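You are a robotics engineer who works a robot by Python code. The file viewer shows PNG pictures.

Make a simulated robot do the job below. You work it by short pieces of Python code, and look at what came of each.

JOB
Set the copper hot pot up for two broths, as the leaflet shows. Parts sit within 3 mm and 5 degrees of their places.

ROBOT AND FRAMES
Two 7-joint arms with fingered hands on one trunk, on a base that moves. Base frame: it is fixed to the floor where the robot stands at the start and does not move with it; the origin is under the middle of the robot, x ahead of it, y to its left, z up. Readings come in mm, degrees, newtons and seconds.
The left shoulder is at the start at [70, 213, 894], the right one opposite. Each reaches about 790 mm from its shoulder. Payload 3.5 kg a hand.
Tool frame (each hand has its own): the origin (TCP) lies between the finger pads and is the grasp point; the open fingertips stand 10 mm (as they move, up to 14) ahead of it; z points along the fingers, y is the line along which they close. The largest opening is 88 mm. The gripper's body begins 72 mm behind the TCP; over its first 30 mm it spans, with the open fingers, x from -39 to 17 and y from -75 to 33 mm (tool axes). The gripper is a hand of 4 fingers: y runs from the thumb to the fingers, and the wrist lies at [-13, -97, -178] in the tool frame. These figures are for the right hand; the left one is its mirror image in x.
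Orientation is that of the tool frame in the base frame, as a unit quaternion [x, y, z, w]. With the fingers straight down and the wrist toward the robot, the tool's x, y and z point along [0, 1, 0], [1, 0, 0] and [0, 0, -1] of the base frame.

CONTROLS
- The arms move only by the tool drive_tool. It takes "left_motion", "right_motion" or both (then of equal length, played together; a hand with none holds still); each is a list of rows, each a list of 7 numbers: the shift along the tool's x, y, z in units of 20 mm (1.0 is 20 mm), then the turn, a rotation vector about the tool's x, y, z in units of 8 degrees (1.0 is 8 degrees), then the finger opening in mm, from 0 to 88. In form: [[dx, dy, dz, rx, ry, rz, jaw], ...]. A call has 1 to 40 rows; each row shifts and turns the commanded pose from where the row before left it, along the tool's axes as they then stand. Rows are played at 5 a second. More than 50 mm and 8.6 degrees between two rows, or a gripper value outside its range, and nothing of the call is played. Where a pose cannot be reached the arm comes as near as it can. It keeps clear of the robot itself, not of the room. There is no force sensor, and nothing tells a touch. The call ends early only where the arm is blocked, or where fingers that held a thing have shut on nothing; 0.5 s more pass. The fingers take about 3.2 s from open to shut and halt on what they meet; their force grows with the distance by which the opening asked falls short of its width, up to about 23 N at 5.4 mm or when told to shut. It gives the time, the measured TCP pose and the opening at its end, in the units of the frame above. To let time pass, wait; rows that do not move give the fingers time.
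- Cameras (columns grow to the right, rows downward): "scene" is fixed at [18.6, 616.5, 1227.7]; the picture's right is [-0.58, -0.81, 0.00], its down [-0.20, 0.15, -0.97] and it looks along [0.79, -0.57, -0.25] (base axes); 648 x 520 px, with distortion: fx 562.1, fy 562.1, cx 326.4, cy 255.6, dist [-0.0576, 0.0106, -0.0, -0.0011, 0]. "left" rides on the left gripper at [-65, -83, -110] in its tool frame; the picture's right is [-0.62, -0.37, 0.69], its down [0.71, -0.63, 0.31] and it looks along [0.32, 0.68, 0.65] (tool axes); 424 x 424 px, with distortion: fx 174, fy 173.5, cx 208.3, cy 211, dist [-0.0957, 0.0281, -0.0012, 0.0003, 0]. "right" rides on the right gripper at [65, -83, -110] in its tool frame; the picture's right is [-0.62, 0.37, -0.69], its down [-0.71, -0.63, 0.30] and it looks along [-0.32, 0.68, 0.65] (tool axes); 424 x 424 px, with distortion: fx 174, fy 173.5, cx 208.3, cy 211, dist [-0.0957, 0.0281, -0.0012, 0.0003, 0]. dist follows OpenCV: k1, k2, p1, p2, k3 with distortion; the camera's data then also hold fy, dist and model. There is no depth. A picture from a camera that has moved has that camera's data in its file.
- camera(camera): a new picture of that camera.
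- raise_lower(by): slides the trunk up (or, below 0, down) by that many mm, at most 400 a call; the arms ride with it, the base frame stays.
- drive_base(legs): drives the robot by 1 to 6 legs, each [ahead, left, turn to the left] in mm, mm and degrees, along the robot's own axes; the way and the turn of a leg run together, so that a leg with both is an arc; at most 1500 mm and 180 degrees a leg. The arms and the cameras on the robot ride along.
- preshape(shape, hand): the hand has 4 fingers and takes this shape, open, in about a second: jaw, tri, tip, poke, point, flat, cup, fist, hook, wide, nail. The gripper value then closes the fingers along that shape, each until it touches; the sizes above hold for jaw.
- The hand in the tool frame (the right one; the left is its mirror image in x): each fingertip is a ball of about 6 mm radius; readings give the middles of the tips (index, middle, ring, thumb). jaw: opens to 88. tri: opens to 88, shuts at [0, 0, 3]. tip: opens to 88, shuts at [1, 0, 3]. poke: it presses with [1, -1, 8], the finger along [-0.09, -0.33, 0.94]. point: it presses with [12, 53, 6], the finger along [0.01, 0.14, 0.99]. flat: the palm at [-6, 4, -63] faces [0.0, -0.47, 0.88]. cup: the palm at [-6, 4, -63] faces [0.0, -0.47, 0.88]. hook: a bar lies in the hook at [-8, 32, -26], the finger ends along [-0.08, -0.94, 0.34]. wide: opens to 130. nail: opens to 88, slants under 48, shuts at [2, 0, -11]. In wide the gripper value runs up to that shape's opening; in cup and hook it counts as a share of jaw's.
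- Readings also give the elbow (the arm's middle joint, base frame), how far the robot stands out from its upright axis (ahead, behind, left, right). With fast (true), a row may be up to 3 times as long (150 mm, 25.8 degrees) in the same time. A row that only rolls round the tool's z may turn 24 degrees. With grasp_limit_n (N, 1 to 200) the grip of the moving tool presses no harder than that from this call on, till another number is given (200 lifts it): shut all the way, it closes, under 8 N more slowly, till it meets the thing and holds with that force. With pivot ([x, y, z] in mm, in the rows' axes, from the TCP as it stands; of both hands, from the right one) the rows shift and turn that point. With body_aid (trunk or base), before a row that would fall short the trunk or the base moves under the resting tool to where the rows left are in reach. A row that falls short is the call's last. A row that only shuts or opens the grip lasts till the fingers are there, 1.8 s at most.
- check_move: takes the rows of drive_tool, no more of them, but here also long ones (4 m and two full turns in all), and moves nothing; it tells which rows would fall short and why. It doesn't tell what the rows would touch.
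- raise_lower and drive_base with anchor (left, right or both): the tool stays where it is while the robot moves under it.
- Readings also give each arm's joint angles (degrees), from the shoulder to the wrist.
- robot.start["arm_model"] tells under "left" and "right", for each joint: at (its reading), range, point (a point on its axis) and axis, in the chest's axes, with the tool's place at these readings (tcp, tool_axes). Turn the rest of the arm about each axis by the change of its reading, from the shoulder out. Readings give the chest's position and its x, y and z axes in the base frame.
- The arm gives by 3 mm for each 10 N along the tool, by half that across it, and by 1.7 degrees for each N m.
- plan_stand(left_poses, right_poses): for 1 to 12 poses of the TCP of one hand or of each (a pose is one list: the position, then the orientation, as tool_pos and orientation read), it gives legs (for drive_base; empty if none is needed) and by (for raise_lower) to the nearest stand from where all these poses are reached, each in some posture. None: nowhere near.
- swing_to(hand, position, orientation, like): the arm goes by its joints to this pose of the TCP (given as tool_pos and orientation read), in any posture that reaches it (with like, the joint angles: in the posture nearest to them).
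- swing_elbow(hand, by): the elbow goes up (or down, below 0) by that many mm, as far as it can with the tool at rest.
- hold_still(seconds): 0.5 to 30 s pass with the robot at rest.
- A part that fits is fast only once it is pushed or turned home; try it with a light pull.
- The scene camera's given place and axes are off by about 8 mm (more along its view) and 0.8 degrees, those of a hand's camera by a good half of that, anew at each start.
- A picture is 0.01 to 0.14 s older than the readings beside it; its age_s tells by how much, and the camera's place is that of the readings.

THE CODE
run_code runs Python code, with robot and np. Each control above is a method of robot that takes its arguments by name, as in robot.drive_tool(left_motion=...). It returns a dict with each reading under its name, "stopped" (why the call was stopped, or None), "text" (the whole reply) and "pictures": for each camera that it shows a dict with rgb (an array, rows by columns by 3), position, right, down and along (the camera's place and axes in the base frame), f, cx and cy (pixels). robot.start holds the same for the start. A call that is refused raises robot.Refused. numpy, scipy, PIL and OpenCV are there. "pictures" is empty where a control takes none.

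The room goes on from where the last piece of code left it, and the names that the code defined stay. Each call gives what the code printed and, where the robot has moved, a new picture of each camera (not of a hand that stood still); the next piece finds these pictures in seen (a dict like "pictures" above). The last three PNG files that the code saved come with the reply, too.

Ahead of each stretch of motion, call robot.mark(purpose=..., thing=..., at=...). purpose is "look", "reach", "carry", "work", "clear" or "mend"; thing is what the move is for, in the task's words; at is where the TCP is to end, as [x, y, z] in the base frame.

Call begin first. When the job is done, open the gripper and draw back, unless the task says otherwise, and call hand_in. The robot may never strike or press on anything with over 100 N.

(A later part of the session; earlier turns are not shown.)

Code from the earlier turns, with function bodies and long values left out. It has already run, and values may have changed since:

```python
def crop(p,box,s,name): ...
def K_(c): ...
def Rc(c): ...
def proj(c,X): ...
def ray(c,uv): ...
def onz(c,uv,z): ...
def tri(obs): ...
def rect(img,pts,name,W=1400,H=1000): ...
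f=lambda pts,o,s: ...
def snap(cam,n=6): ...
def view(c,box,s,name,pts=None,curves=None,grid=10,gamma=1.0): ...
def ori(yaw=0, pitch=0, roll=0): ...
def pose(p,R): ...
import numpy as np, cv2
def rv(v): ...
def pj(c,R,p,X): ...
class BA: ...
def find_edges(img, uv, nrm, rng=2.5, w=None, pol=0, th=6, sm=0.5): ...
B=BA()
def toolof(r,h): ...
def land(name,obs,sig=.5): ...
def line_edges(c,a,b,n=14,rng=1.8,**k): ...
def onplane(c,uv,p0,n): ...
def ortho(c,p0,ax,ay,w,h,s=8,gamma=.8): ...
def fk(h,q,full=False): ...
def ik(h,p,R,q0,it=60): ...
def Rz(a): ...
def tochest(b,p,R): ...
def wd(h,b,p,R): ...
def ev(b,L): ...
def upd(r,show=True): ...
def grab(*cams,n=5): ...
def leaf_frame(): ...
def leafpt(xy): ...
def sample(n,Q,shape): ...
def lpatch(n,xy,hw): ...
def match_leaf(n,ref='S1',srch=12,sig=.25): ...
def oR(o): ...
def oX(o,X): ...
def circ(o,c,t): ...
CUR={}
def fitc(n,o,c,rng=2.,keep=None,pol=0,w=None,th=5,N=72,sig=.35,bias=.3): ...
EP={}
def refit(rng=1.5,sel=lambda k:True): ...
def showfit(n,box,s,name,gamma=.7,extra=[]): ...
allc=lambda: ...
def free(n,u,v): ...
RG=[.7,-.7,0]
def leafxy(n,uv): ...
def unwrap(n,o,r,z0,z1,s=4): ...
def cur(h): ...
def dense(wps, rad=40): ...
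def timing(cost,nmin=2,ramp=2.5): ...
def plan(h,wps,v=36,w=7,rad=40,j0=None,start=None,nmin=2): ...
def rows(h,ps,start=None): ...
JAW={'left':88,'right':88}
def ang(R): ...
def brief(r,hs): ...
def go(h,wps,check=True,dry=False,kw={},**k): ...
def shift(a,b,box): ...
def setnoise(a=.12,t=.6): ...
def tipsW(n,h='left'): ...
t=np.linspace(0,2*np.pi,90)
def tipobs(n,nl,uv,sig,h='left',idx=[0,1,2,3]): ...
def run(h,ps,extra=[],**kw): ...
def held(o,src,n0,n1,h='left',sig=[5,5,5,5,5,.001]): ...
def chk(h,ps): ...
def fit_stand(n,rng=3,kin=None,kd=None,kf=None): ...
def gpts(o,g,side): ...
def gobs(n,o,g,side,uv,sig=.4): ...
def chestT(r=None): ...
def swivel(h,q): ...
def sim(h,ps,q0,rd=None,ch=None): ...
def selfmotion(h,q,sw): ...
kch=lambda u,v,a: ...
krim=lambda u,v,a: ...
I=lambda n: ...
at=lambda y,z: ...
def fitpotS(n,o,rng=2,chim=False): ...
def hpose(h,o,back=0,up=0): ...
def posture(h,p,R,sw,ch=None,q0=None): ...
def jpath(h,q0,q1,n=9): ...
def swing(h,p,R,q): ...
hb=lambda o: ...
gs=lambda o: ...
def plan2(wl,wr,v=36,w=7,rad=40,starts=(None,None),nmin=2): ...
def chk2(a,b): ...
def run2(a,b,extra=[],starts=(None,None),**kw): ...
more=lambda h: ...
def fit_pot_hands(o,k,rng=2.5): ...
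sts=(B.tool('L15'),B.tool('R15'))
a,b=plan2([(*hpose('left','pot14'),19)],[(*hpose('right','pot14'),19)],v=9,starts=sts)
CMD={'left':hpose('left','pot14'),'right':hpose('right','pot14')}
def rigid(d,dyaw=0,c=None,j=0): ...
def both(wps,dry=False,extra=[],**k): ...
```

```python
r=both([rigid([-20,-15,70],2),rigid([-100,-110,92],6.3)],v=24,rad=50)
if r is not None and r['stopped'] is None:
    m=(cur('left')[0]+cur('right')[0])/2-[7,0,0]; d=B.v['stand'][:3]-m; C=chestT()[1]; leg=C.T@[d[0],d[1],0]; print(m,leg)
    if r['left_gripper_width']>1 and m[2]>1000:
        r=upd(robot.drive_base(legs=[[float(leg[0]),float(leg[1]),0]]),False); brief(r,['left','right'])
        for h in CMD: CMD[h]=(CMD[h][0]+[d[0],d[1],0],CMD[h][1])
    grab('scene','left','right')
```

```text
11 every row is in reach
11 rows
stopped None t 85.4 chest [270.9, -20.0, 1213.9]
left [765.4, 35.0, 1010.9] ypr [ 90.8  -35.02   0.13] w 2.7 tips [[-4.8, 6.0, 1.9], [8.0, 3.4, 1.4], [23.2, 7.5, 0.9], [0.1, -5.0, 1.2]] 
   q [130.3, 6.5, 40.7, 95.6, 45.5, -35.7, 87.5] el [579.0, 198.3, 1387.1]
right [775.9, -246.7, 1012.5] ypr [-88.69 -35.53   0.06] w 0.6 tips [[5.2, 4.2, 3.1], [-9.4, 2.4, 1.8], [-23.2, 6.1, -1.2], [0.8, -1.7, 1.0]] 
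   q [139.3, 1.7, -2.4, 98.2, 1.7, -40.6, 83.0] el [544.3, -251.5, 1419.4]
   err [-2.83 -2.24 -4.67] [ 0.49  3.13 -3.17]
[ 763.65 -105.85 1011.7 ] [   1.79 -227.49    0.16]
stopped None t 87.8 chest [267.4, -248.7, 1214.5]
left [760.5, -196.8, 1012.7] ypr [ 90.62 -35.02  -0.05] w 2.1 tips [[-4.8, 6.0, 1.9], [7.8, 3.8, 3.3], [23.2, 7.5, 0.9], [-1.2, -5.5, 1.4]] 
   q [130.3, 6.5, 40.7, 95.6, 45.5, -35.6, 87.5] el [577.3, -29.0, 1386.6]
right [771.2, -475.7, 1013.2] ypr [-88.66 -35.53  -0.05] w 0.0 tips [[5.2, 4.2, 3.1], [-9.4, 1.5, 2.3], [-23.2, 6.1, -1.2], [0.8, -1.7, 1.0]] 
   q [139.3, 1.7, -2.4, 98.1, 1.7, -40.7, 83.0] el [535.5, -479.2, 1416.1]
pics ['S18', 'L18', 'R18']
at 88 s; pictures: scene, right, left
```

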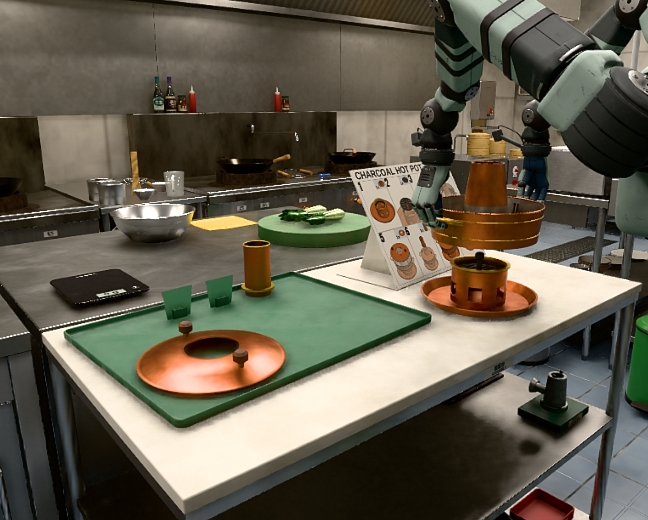

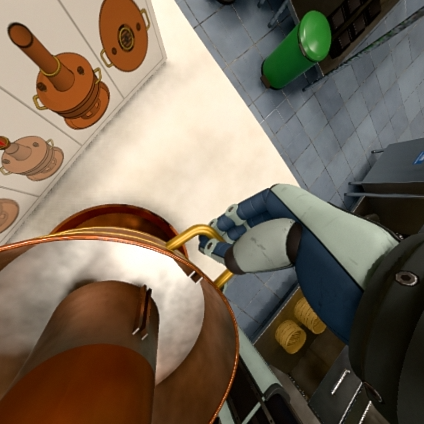

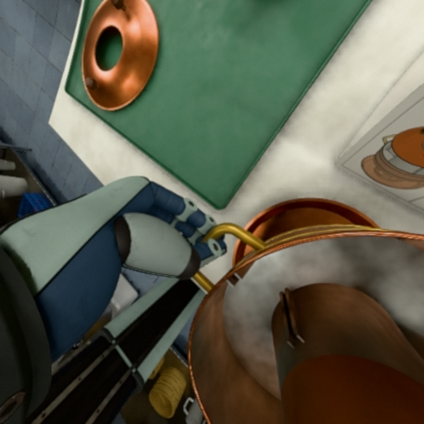

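```python
B.add('pot18',[758.5,-336.5,1118,0,0,91.5],[10,10,10,3,3,5])
fitc('L18','lid','lid_out',pol=-1,w=RG,rng=2.5,N=100,sig=.6); fitc('L18','lid','lid_in',pol=1,w=[1,0,0],rng=2.5)
fit_stand('L18',2.5,None,lambda u,v,a:(v<218)); fit_stand('R18',2.5,None,lambda u,v,a:(v<222)); print(match_leaf('R18'),match_leaf('L18'))
fit_pot_hands('pot18',18,4); fitc('S18','pot18','rim_in',pol=1,rng=2,keep=lambda u,v,a:(u>445)&((abs(a)<90)|(abs(u-487)>27)),N=120)
fr=['pot18','n_L18','n_R18']+[n for n in B.v if n.startswith(('b_L18','b_R18','b_S18'))]
for i in range(3): B.solve(6,free=fr); refit(2,sel=lambda k:k[0][1:]=='18')
B.solve(6,free=fr); B.show('pot18','n_L18','n_R18'); print(B.v['stand']); B.report()
showfit('L18',(170,180,424,424),4.5,'a.png',extra=gs('pot18')+[hb('pot18')]); showfit('R18',(0,180,254,424),4.5,'b.png',extra=gs('pot18')+[hb('pot18')]); showfit('S18',(405,145,565,325),6,'c.png',extra=[circ('pot18','ch_out',t),circ('pot18','tin',t)])
```

```text
1 0
pot18 [ 758.72 -336.63 1119.57   -0.18    0.19   92.3 ] +- [0.25 0.21 0.11 0.09 0.08 1.37]
n_L18 [-0.11  0.03 -0.09 -0.4  -0.1  -0.04] +- [0.03 0.06 0.03 0.16 0.21 0.16]
n_R18 [-0.02 -0.12 -0.06  0.4   0.   -0.29] +- [0.08 0.05 0.06 0.18 0.19 0.19]
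[ 759.11 -333.3   904.71    0.     -0.      0.  ]
  res ('potgw1', 'L10') 4 1.31 [-1.7  2.   0.1  0.4]
at 88 s; pictures: a.png, b.png, c.png
```

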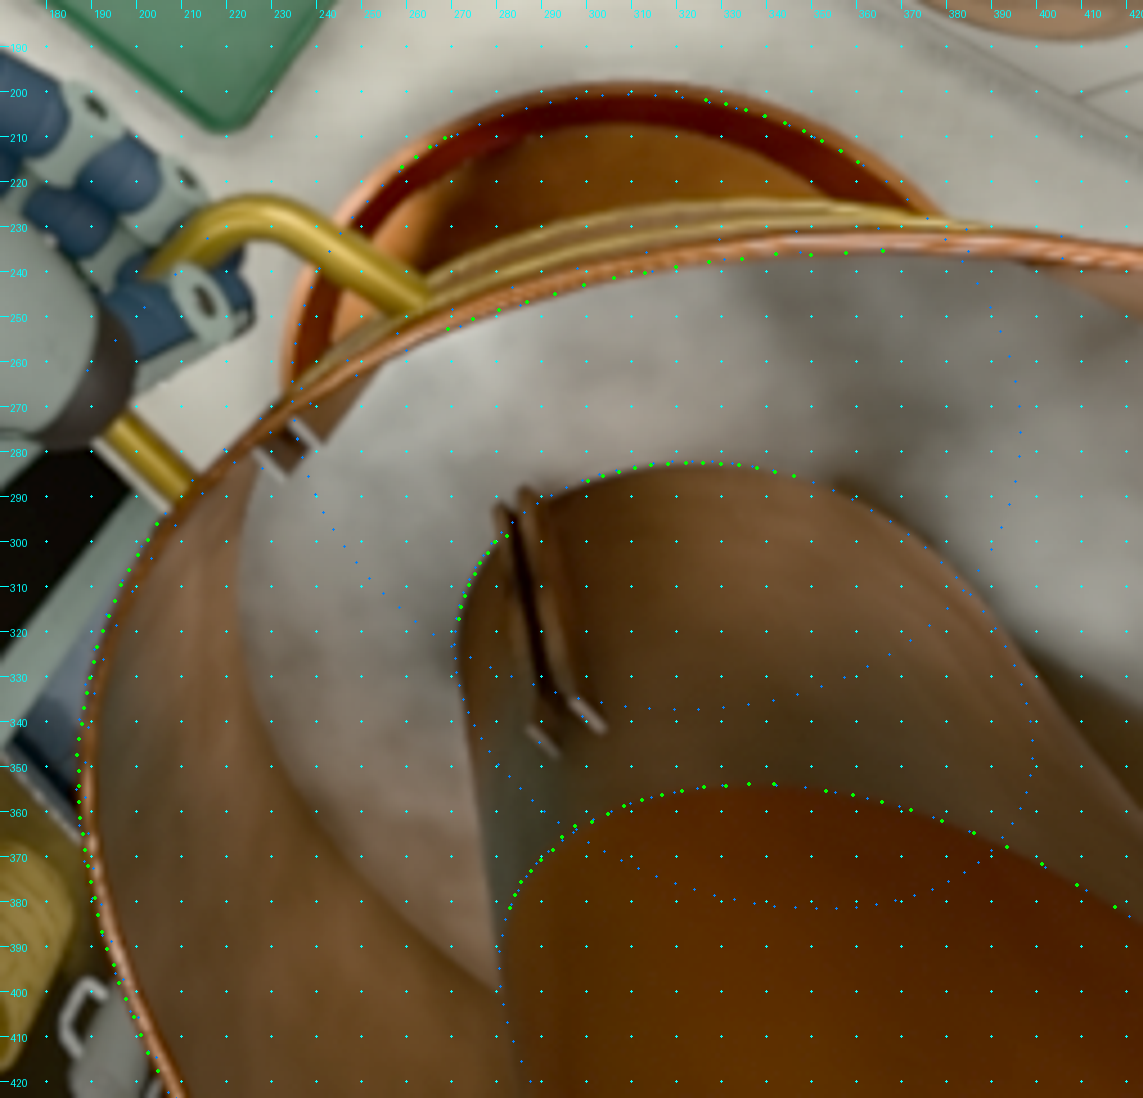

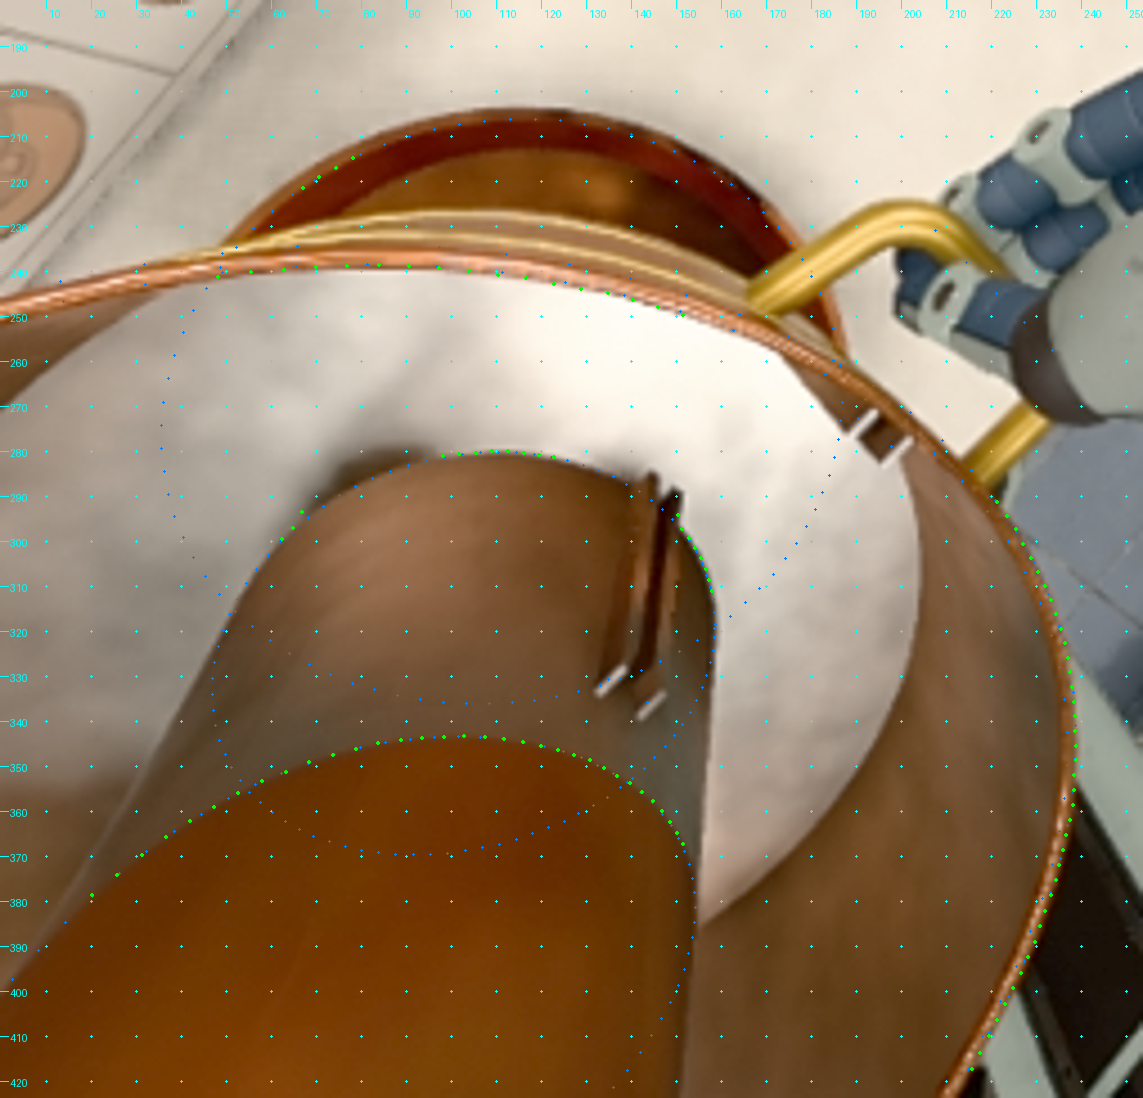

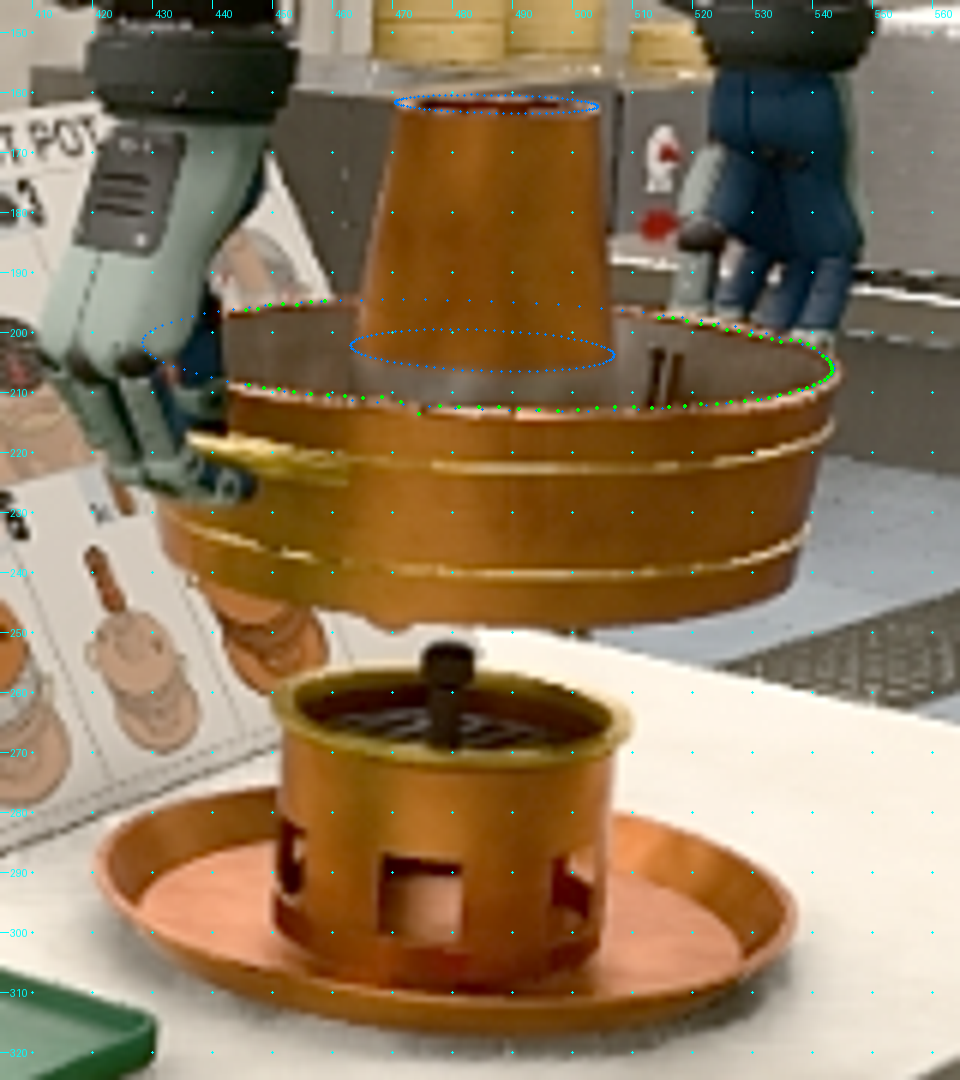

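```python
def gset(o,k):
    gobs('L%d'%k,o,'gc',1,[(300.3,338.6),(290.5,343.9)]); gobs('R%d'%k,o,'gc',-1,[(135.4,330.8),(144.5,336.3)]); gobs('R%d'%k,o,'gw',-1,[(190.6,274.6),(199.2,280.2)],.7)
gset('pot18',18); B.solve(6,free=fr); refit(sel=lambda k:k[0][1:]=='18'); B.solve(6,free=fr); B.show('pot18')
d=B.v['stand'][:3]-oX('pot18',[0,0,-158.6])[0]; dy=91.7-B.v['pot18'][5]; print(d,dy)
r=both([rigid([d[0],d[1],-24],dy),rigid([d[0],d[1],d[2]-2.5],dy)],v=8,rad=10)
grab('scene','left','right')
B.add('pot19',[759.1,-333.3,1063.3,0,0,91.7],[10,10,10,3,3,5])
fit_pot_hands('pot19',19,4); fitc('S19','pot19','rim_in',pol=1,rng=2,keep=lambda u,v,a:(u>445)&((abs(a)<90)|(abs(u-485)>27)),N=120); fitc('L19','lid','lid_out',pol=-1,w=RG,rng=2.5,N=100,sig=.6); fitc('L19','lid','lid_in',pol=1,w=[1,0,0],rng=2.5)
def lsolve(k,objs,n=3,rng=2):
    fr=objs+[x for x in B.v if x in('n_L%d'%k,'n_R%d'%k) or x.startswith(('b_L%d_'%k,'b_R%d_'%k,'b_S%d_'%k))]
    for i in range(n): B.solve(6,free=fr); refit(rng,sel=lambda q:q[0][1:]==str(k))
    B.solve(6,free=fr); B.show(*[x for x in fr if not x.startswith('b_')]); B.report(1.4)
lsolve(19,['pot19'])
showfit('S19',(405,165,565,325),6,'c.png',extra=[circ('pot19','ch_out',t),circ('stand','st_dish_in',t)])
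```

```text
pot18 [ 758.72 -336.66 1119.58   -0.16    0.19   91.36] +- [0.23 0.2  0.11 0.09 0.07 0.18]
[  0.91   3.81 -56.26] 0.3388109631553533
10 every row is in reach
10 rows
stopped None t 90.2 chest [265.9, -247.5, 1214.6]
left [759.9, -193.6, 953.7] ypr [ 90.94 -35.17   0.06] w 0.3 tips [[-4.5, 3.3, 2.9], [10.3, -0.3, 1.2], [22.4, 3.6, -0.7], [0.0, -1.9, 0.8]] 
   q [122.7, 5.9, 38.8, 95.1, 42.6, -28.5, 88.6] el [595.2, -30.8, 1352.6]
right [771.3, -468.2, 953.3] ypr [-88.77 -35.64  -0.09] w 0.0 tips [[4.9, 2.6, 3.2], [-10.0, 0.8, 1.0], [-22.8, 4.6, -0.8], [-1.4, -0.9, -0.3]] 
   q [130.8, 1.8, -1.1, 96.7, 2.1, -33.9, 83.7] el [564.7, -478.0, 1386.8]
   err [-3.85 -7.17 -3.11] [-1.33  5.25 -3.6 ]
pics ['S19', 'L19', 'R19']
pot19 [ 760.06 -332.27 1063.24    0.09    0.03   90.12] +- [0.26 0.22 0.12 0.09 0.08 4.9 ]
n_L19 [-0.04 -0.01  0.13 -0.8  -0.16 -0.18] +- [0.02 0.08 0.03 0.17 0.19 0.16]
n_R19 [-0.07 -0.02 -0.16  0.4   0.14 -0.3 ] +- [0.08 0.08 0.08 0.21 0.2  0.2 ]
  res ('pot19rim_in', 'L19') 15 3.8 
  res ('pot19rim_in', 'R19') 17 2.79 
  res ('pot19rim_out', 'L19') 34 1.99 
  res ('pot19rim_out', 'R19') 39 1.7 
  res ('pot19tin', 'L19') 29 1.42
at 90 s; pictures: scene, right, left, c.png
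```

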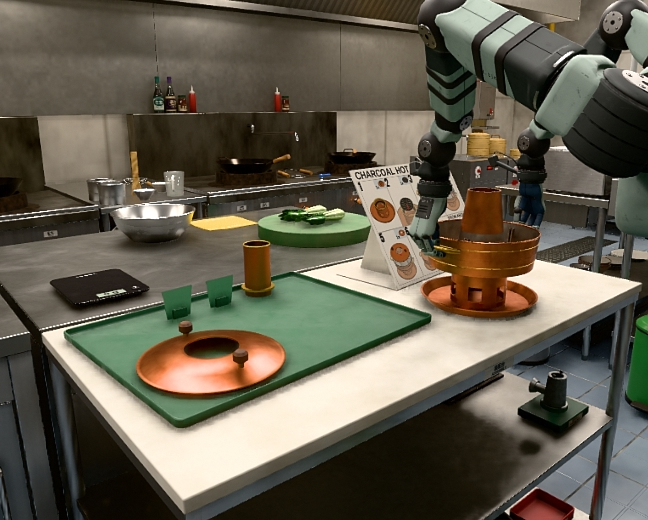

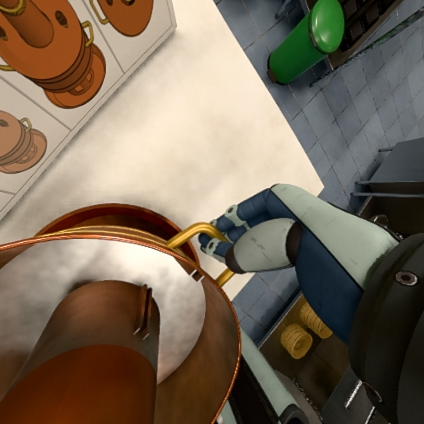

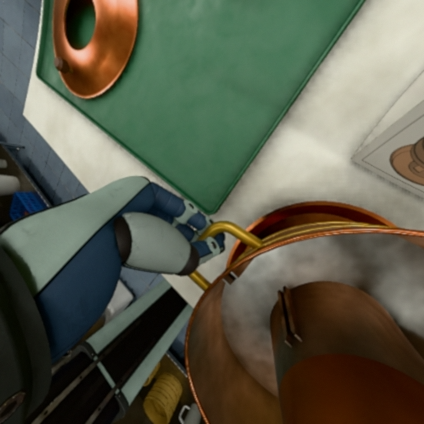

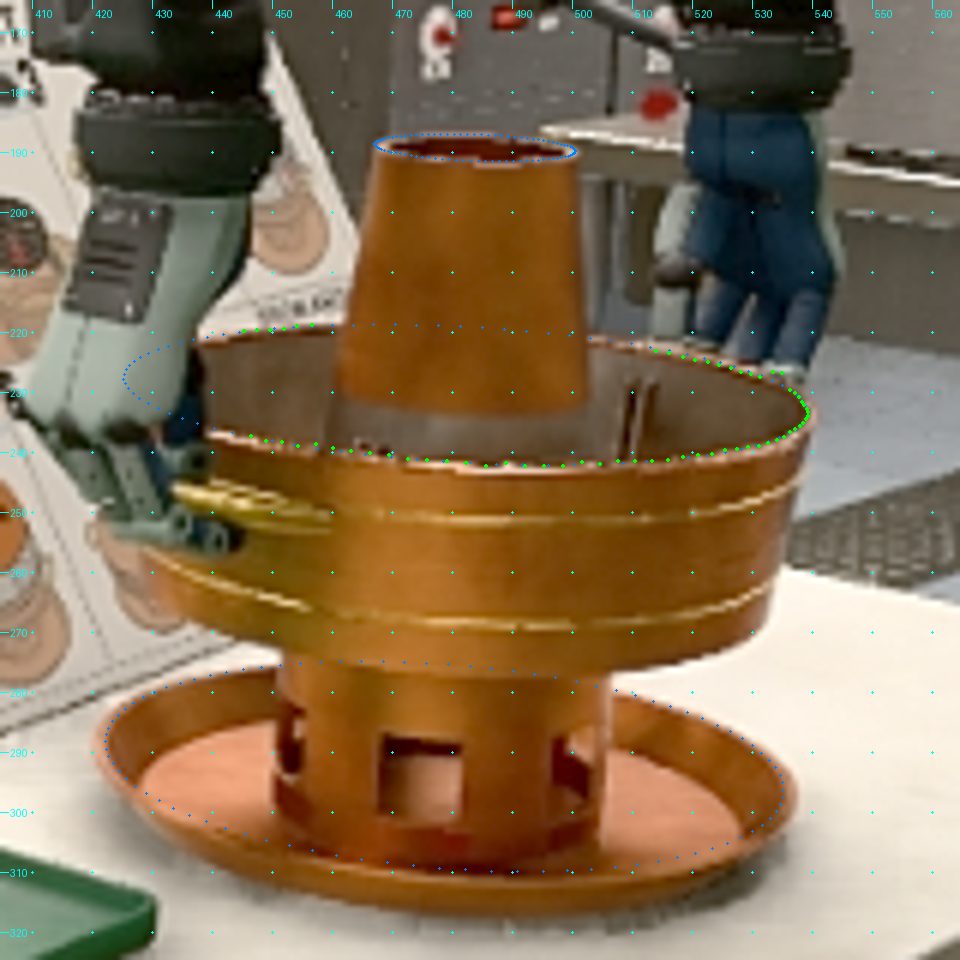

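```python
def dropobs(f):
    for k in [k for k in CUR if f(k[0])]: CUR.pop(k)
    for k in [k for k in B.obs if f(k[1])]: B.obs.pop(k)
dropobs(lambda n:n[1:]=='19')
robot.mark(purpose='clear',thing='pot',at=[762.,-170.,1040.])
r=run2([],[],[18]); grab('scene','left','right')
B.add('pot20',[759.5,-333,1063.3,0,0,91.7],[10,10,10,3,3,5])
fit_pot_hands('pot20',20,4); fitc('S20','pot20','rim_in',pol=1,rng=2,keep=lambda u,v,a:(u>445)&((abs(a)<90)|(abs(u-485)>27)),N=120); fitc('L20','lid','lid_out',pol=-1,w=RG,rng=2.5,N=100,sig=.6); fitc('L20','lid','lid_in',pol=1,w=[1,0,0],rng=2.5)
lsolve(20,['pot20'])
for h,n in(('left','L20'),('right','R20')):
    p,R=B.tool(n); print(h,R.T@(oX('pot20',[145.3*(1 if h=='left' else -1),0,-100])[0]-p))
showfit('L20',(170,180,424,424),4,'a.png',extra=gs('pot20')+[hb('pot20')]); showfit('R20',(0,180,254,424),4,'b.png',extra=gs('pot20')+[hb('pot20')])
```

```text
1 rows
stopped None t 91.6 chest [264.3, -247.5, 1214.5]
left [760.1, -190.3, 952.8] ypr [ 91.05 -34.91   0.09] w 17.0 tips [[-4.8, 13.7, 3.0], [9.5, 15.2, 2.8], [23.3, 15.4, -1.4], [-0.3, -16.4, 2.6]] 
   q [122.6, 6.0, 38.5, 94.8, 42.7, -28.7, 88.2] el [601.0, -30.1, 1354.6]
right [772.2, -470.4, 954.2] ypr [-88.33 -35.64   0.05] w 16.3 tips [[4.7, 14.9, 4.1], [-9.7, 14.0, 2.4], [-23.0, 16.0, -0.1], [-0.1, -15.0, 3.0]] 
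   q [130.5, 1.9, -1.4, 96.1, 2.1, -34.0, 83.1] el [567.4, -478.9, 1383.2]
pics ['S20', 'L20', 'R20']
pot20 [ 759.54 -332.24 1063.1     0.16    0.1    87.92] +- [0.26 0.22 0.12 0.1  0.08 4.27]
n_L20 [ 0.01  0.02 -0.02 -0.18 -0.22  0.18] +- [0.03 0.07 0.03 0.17 0.2  0.16]
n_R20 [-0.06 -0.08 -0.05  0.11  0.23 -0.26] +- [0.08 0.08 0.08 0.21 0.2  0.21]
  res ('pot20rim_in', 'L20') 15 6.93 
  res ('pot20rim_in', 'R20') 17 5.48 
  res ('pot20rim_out', 'L20') 35 3.97 
  res ('pot20rim_out', 'R20') 39 3.33 
  res ('pot20fl_in', 'L20') 24 1.92 
  res ('pot20tin', 'L20') 28 2.77 
  res ('pot20fl_in', 'R20') 18 1.64 
  res ('pot20tin', 'R20') 33 2.02 
  res ('pot20rim_in', 'S20') 66 1.88 
left [ -4.77  -3.01 -10.73]
right [-18.38   0.15 -10.94]
at 92 s; pictures: scene, right, left, a.png, b.png
```

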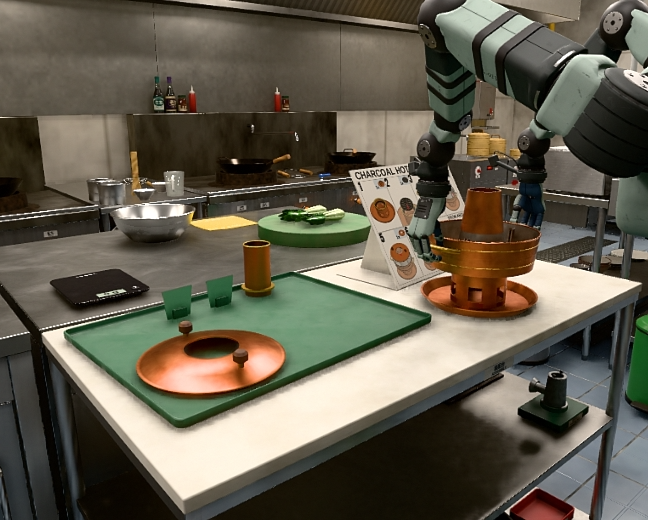

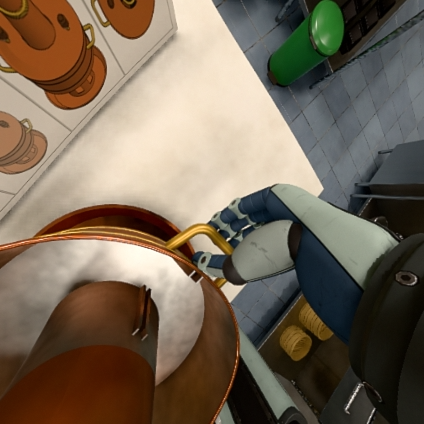

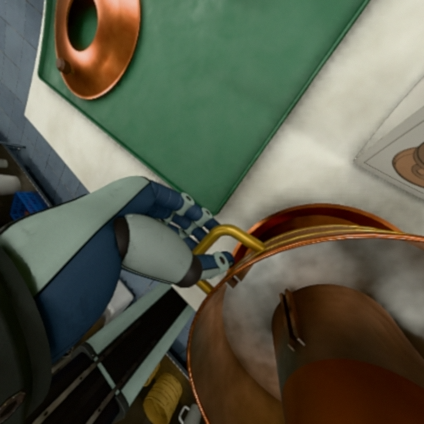

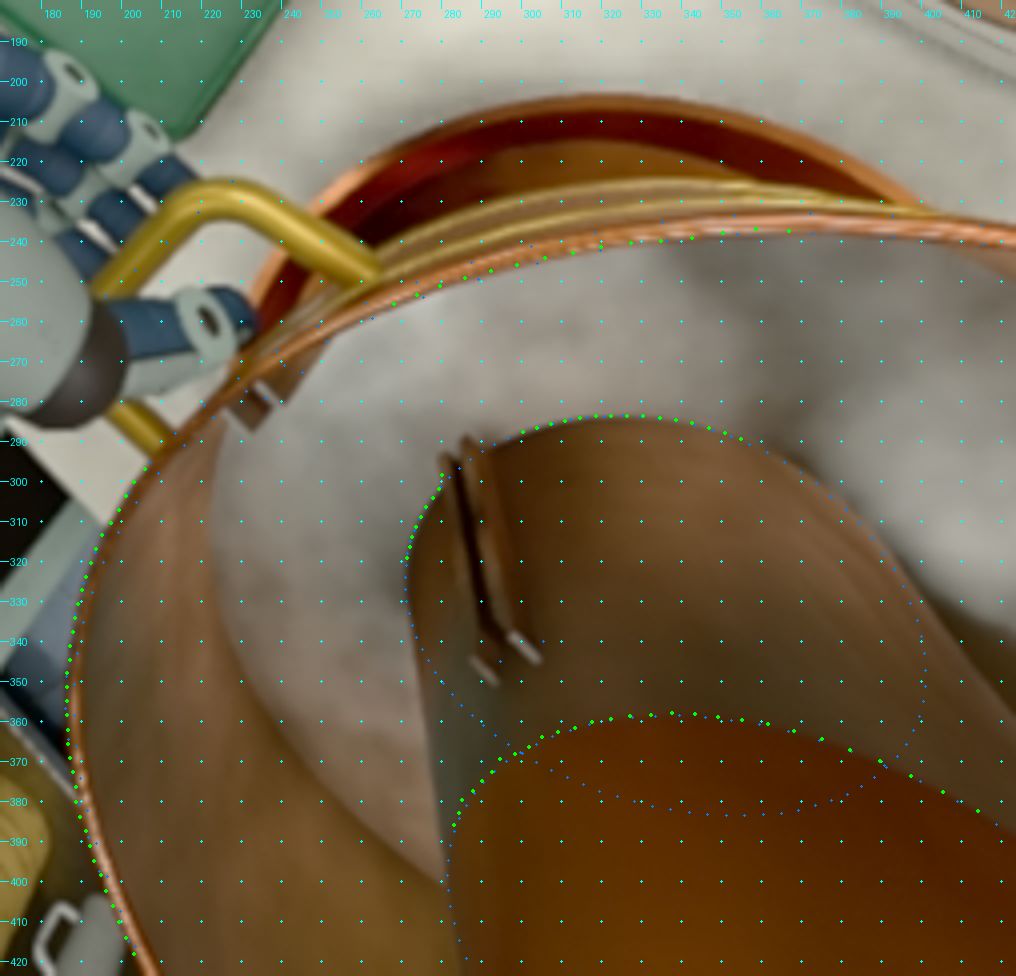

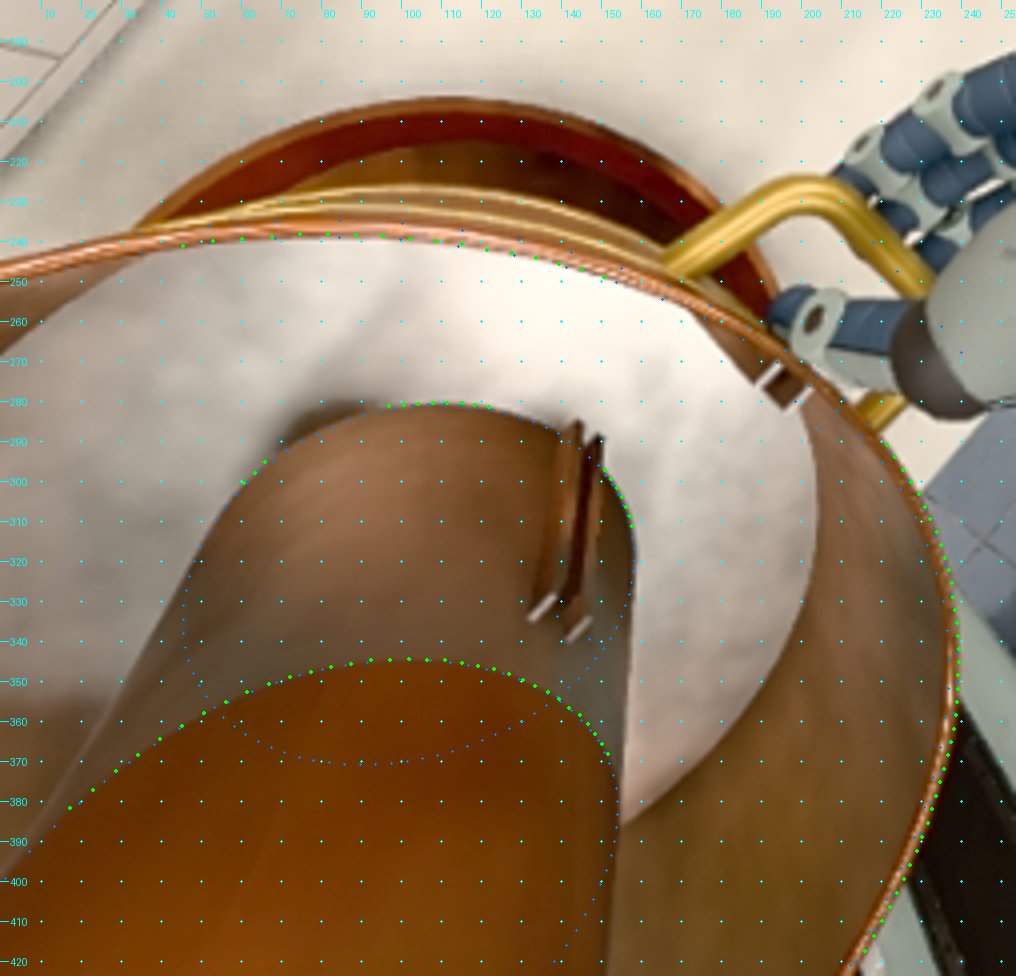

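```python
def circ(o,c,t):
    r,h=B.v[c]; e=B.v[o]; return e[:3]+np.c_[r*np.cos(t),r*np.sin(t),np.full(len(t),h)]@rv([e[3],e[4],0]).T
import inspect
def fitc(n,o,c,rng=2.,keep=None,pol=0,w=None,th=5,N=72,sig=.35,bias=.3):
    CUR[(n,o,c)]=dict(keep=keep,pol=pol,w=w,th=th,N=N,sig=sig,bias=bias)
    t=np.linspace(0,2*np.pi,N,endpoint=False); uv=B.proj(n,circ(o,c,t)); d=B.proj(n,circ(o,c,t+.001))-uv; L=np.linalg.norm(d,axis=1); d/=L[:,None]
    nr=np.c_[d[:,1],-d[:,0]]; nr*=np.sign(((uv-uv.mean(0))*nr).sum())
    e,ok,m=find_edges(B.pics[n]['c']['rgb'],uv,nr,rng,w=w,pol=pol,th=th)
    if keep is not None:
        v=B.Rp(n)[1]-B.v[o][:3]; a=(np.degrees(t)-np.degrees(np.arctan2(v[1],v[0]))+180)%360-180
        ok&=keep(uv[:,0],uv[:,1],a)
    sg=sig*max(1,(2/(L.mean()*1000*2*np.pi/N))**.5)
    t,e,nr=t[ok],e[ok],nr[ok]; b='b_%s_%s'%(n,c)
    if b not in B.v: B.add(b,0,bias)
    B.obs[(o+c,n)]=(B.cdeps(n)+[o,c,b],lambda:(((B.proj(n,circ(o,c,t))-e)*nr).sum(1)+B.v[b][0])/sg); EP[(n,o,c)]=e
refit(); B.v['pot20'][5]=91.7
gobs('L20','pot20','gc',1,[(300.4,341.4),(290.5,347.2)]); gobs('R20','pot20','gc',-1,[(135.2,331.6),(144.2,336.9)]); gobs('R20','pot20','gw',-1,[(191.3,273.7),(199.6,279.2)],.7)
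lsolve(20,['pot20'],1)
def ret(h):
    p,R=B.tool(h[0].upper()+'20'); q=p-R[:,2]*22-R[:,1]*(2 if h=='left' else 0); return [(q,R,19),(q-R[:,2]*15+[0,0,60],R,22)]
wl=ret('left')+[((950,110,1020),ori(7.3),22)]; wr=ret('right')+[((700,-520,1090),ori(0),40)]
a,b=plan2(wl,wr,v=34,rad=[8,40]); ck=chk2(a,b); print(len(a),ck)
if ck.startswith('every'):
    r=run2(a,b); grab('scene','left','right')
```

```text
pot20 [ 759.57 -332.26 1063.07    0.17    0.12   92.32] +- [0.25 0.21 0.12 0.09 0.08 0.18]
n_L20 [ 0.01  0.01 -0.02 -0.19 -0.41  0.2 ] +- [0.02 0.07 0.03 0.17 0.18 0.16]
n_R20 [-0.08 -0.09 -0.04  0.07  0.41 -0.32] +- [0.08 0.08 0.08 0.21 0.19 0.2 ]
  res ('potrim_in', 'L3') 3 1.59 [-1.1 -2.2 -1.3]
19 every row is in reach
19 rows
stopped None t 96.5 chest [264.1, -246.4, 1214.5]
left [951.0, 110.0, 1021.1] ypr [ 7.38  0.14 -0.33] w 20.4 tips [[-4.7, 17.1, 3.8], [10.4, 17.1, 2.8], [23.6, 17.3, 0.2], [0.1, -17.1, 3.4]] 
   q [121.4, 19.9, -0.2, 62.6, 3.0, -20.3, -13.5] el [592.5, 56.8, 1334.3]
right [699.2, -518.3, 1091.0] ypr [-0.24 -0.08 -0.24] w 38.5 tips [[4.9, 25.4, 4.1], [-8.7, 26.1, 4.2], [-23.2, 26.7, -0.2], [-1.3, -26.9, 2.2]] 
   q [165.5, -3.4, -19.8, 132.8, -18.3, 2.0, -12.1] el [427.5, -458.9, 1488.8]
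   err [1.  0.  1.1] [-0.8  1.7  1. ]
pics ['S21', 'L21', 'R21']
at 97 s; pictures: scene, right, left
```

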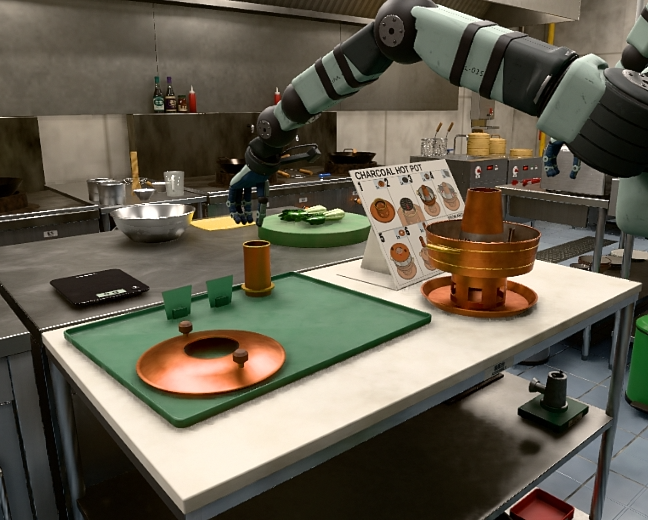

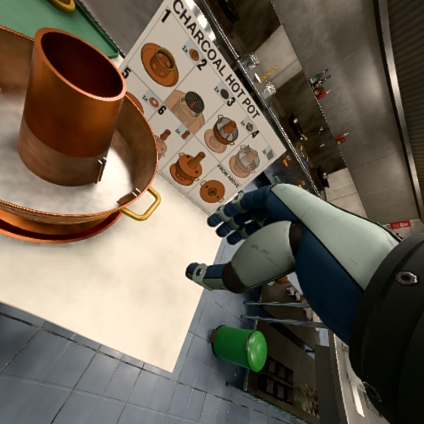

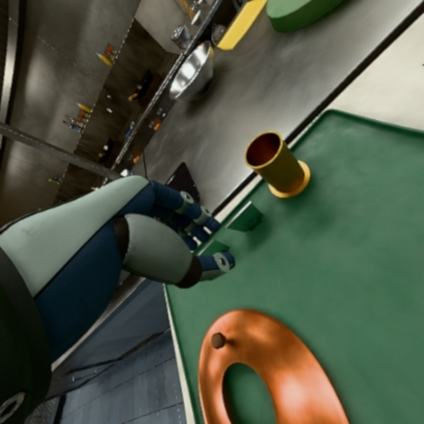

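```python
def leg_to(x,y,hd):
    c,C=chestT(); h0=np.degrees(np.arctan2(C[1,0],C[0,0])); dh=hd-h0; w=Rz(-(h0+dh/2))@[x-c[0],y-c[1],0]/np.sinc(dh/360); return [float(w[0]),float(w[1]),float(dh)]
robot.mark(purpose='reach',thing='first divider',at=[1058,130,878])
lg=leg_to(267,-70,-58); print(lg)
r=upd(robot.drive_base(legs=[lg],anchor='left'))
r=upd(robot.preshape(shape='tri',hand='left'),False); brief(r,['left']); JAW['left']=88
grab('scene','left')
B.add('P',B.v['pot20'].copy(),[10,10,10,.03,.03,5]); B.pri['P'][0][3:5]=0
fitpotS('S21','P',chim=True); match_leaf('R21')
fitc('R21','P','ch_in',pol=1,rng=3,sig=.6); fitc('R21','P','rim_in',pol=1,rng=2.5,w=[.7,0,-.7],keep=lambda u,v,a:(v>100),N=140,th=3,sig=.5)
fitc('R21','P','fl_in',pol=1,rng=2.5,keep=lambda u,v,a:(abs(a)<65)&(u<92),N=100,sig=.5); fitc('R21','P','tin',pol=1,w=[0,0,1],rng=2.5,keep=lambda u,v,a:abs(a)<60,N=100,th=2,sig=.5)
lsolve(21,['P']); showfit('R21',(0,15,180,250),5,'a.png',extra=gs('P')+[hb('P')]); showfit('S21',(415,180,550,320),8,'b.png',extra=gs('P')+[hb('P')])
```

```text
[-88.83920790136708, 160.81413782740944, -56.280782905289136]
stopped None
time_s: 104.9
left_tool_pos: [952.8, 105.4, 1020.3]
left_orientation: [0.661, 0.75, -0.001, 0.003]
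left_gripper_width: 20.4
left_fingertips: [[-4.7, 17.1, 3.8], [10.4, 17.1, 2.8], [23.6, 17.3, 0.2], [0.1, -17.1, 3.4]]
left_joint angles: [170.8, 37.2, -75.4, 108.4, -8.4, 3.1, -10.5]
left_elbow: [675.2, 51.8, 1427.6]
right_tool_pos: [280.4, -586.1, 1091.1]
right_orientation: [0.958, 0.287, -0.002, 0.0]
right_gripper_width: 38.5
right_fingertips: [[4.9, 25.4, 4.1], [-8.7, 26.1, 4.2], [-23.2, 26.7, -0.2], [-1.3, -26.9, 2.2]]
right_joint angles: [165.2, -3.3, -19.8, 132.3, -18.2, 1.8, -12.0]
right_elbow: [179.4, -323.8, 1494.1]
trunk travel left (down, up): [-777.0, 63.0]
robot x, y, heading: [265.8, -67.6, -58.2]
stands out: [502.0, 265.0, 732.0, 319.0]
chest position: [266.5, -71.6, 1214.1]
stopped None t 105.8 chest [266.1, -71.3, 1214.1]
left [952.4, 105.9, 1020.3] ypr [ 7.22  0.14 -0.33] w 79.5 tips [[-6.3, 48.7, 1.7], [7.9, 49.8, 3.5], [21.8, -6.5, -45.0], [-0.3, -49.1, 0.9]] 
   q [170.8, 37.2, -75.4, 108.4, -8.4, 3.1, -10.5] el [675.2, 51.8, 1427.6]
pics ['S22', 'L22']
P [ 759.38 -332.46 1062.9     0.02    0.01   92.32] +- [0.17 0.17 0.09 0.03 0.03 5.  ]
n_L21 [0. 0. 0. 0. 0. 0.] +- [0.1  0.1  0.1  0.25 0.25 0.25]
n_R21 [-0.11  0.07  0.09 -0.23  0.02 -0.33] +- [0.05 0.03 0.04 0.21 0.2  0.18]
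  res ('potrim_in', 'L3') 3 1.59 [-1.1 -2.2 -1.3]
at 106 s; pictures: scene, right, left, a.png, b.png
```

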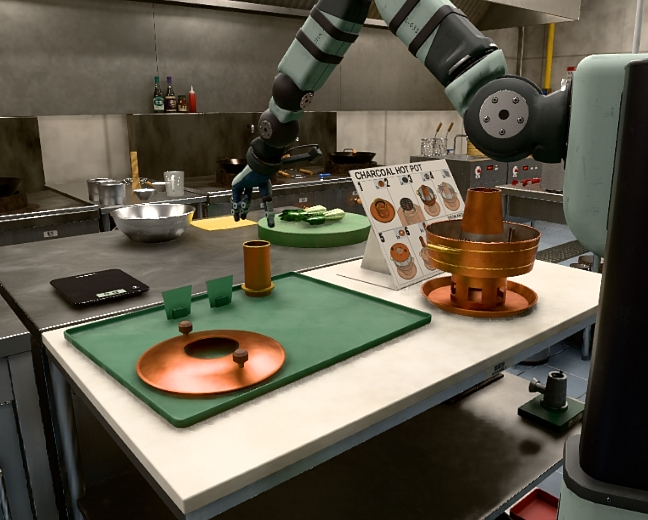

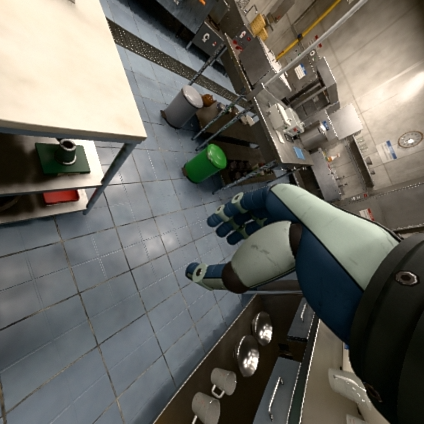

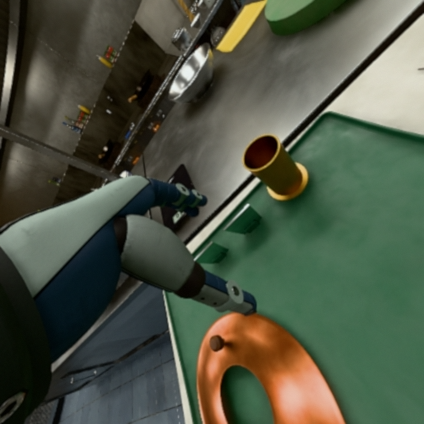

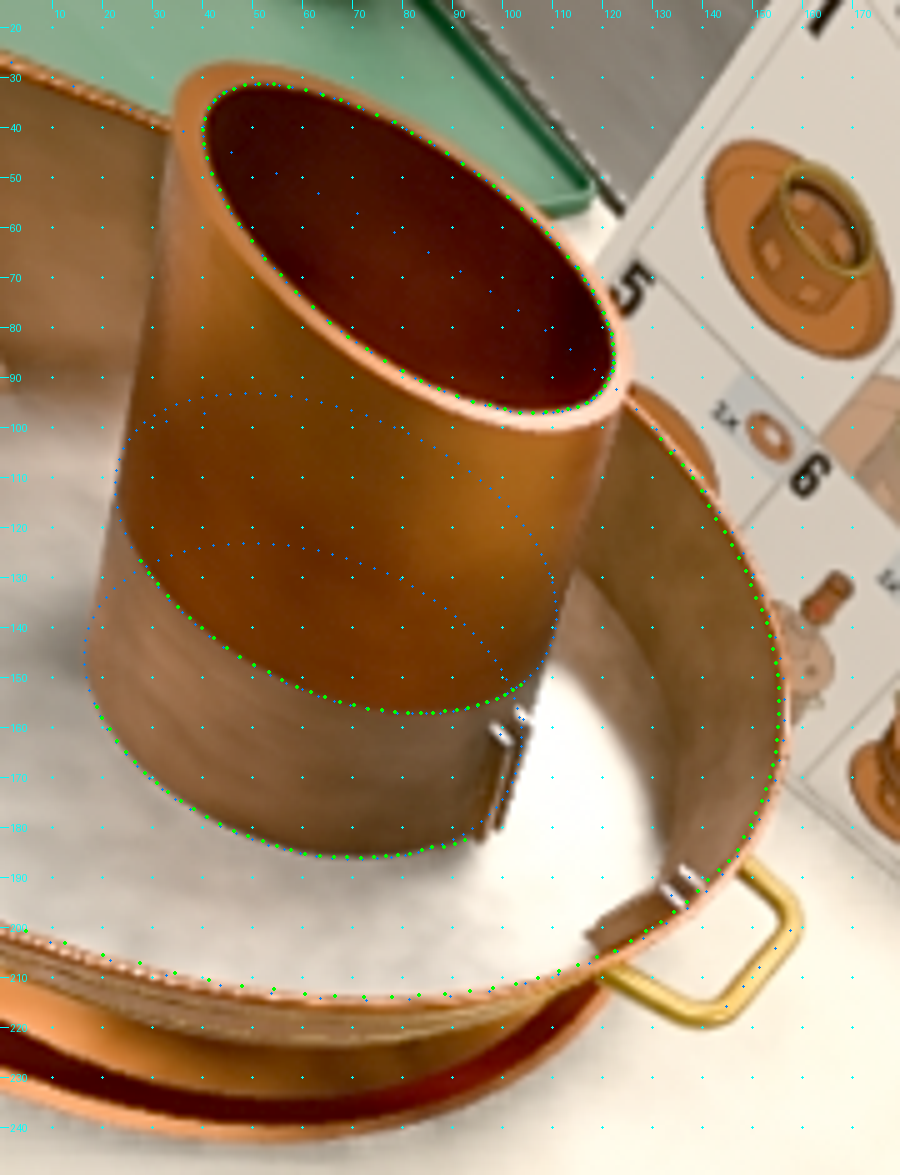

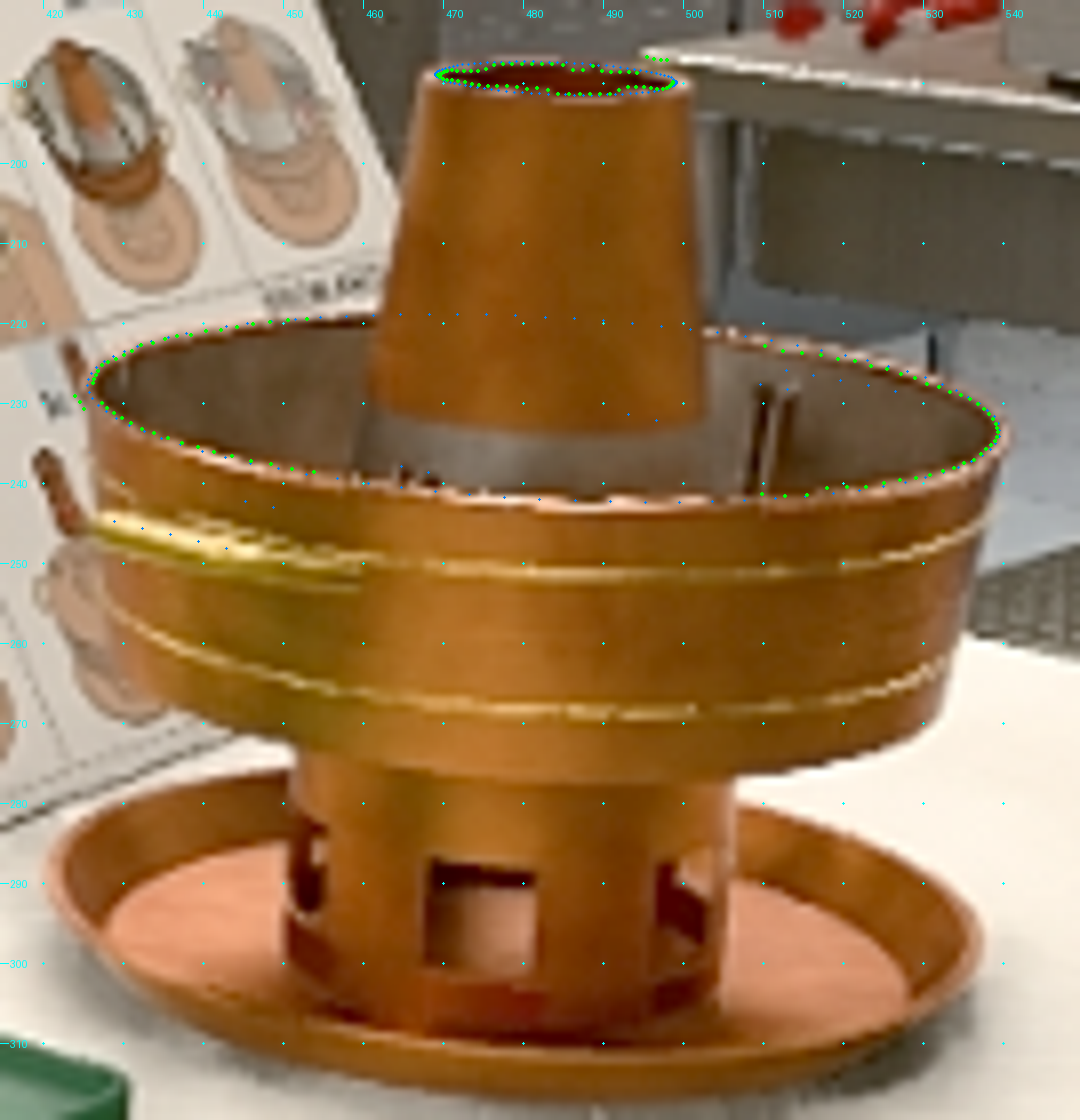

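```python
gobs('R21','P','gw',-1,[(137.5,190),(133.9,193.3)]); gobs('R21','P','gc',-1,[(104.2,157.2),(99.8,161.2)],.5)
setnoise(.12,.6)
B.show('d1L','d1R','d2L','d2R')
m2=(B.v['d2L']+B.v['d2R'])/2; Rd=ori(7.3); pd_=m2+[0,0,-7]
w=[(pd_+[-12,-2,65],Rd,40),(pd_+[0,0,24],Rd,24)]
ps=plan('left',w,v=20,rad=30); print(chk('left',ps+[(pd_,Rd,24)]))
r=run('left',ps); grab('scene','left')
B.add('pl',[33.2,26,60,1.5],[1.5,1.5,2,.05])
def plate(o):
    a,b,h,e=B.v['pl']; return oX(o,[[s*e,y,z] for s in(-1,1) for y,z in((a,0),(-a,0),(-b,-h),(b,-h))])
def pwire(o):
    V=plate(o); E=[(0,1),(1,2),(2,3),(3,0),(4,5)]; return [V[i]+np.linspace(0,1,20)[:,None]*(V[j]-V[i]) for i,j in E]
B.add('D2',np.r_[m2,0,0,7.3],[5,5,5,.3,2,3]); B.add('D1',np.r_[(B.v['d1L']+B.v['d1R'])/2,0,0,7.1],[5,5,5,.3,2,3])
view(B.cam('L23'),(170,180,300,310),8,'a.png',gamma=.6,curves=pwire('D2'),pts=B.proj('L23',tipsW('L23')))
view(B.cam('L15'),(215,15,424,135),7,'b.png',gamma=.6,curves=pwire('D2')+pwire('D1'))
view(B.cam('S23'),(150,235,250,325),11,'c.png',gamma=.6,curves=pwire('D2')+pwire('D1'),pts=B.proj('S23',tipsW('L23')))
```

```text
d1L [1041.57  267.6   883.99] +- None
d1R [1049.68  201.7   883.32] +- None
d2L [1052.6   169.39  886.04] +- None
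d2R [1061.73  102.52  885.02] +- None
every row is in reach
11 rows
stopped None t 110.9 chest [268.2, -70.7, 1214.2]
left [1058.3, 134.8, 903.0] ypr [ 7.29  0.16 -0.01] w 25.3 tips [[-7.8, 16.9, 3.1], [7.8, 17.9, 2.6], [21.0, -5.8, -46.5], [0.2, -20.1, 2.4]] 
   q [137.2, 63.4, -56.1, 68.9, -15.1, -2.5, -0.1] el [762.1, 53.3, 1284.7]
   err [ 1.13 -1.15  0.47]
pics ['S23', 'L23']
at 111 s; pictures: scene, left, a.png, b.png, c.png
```

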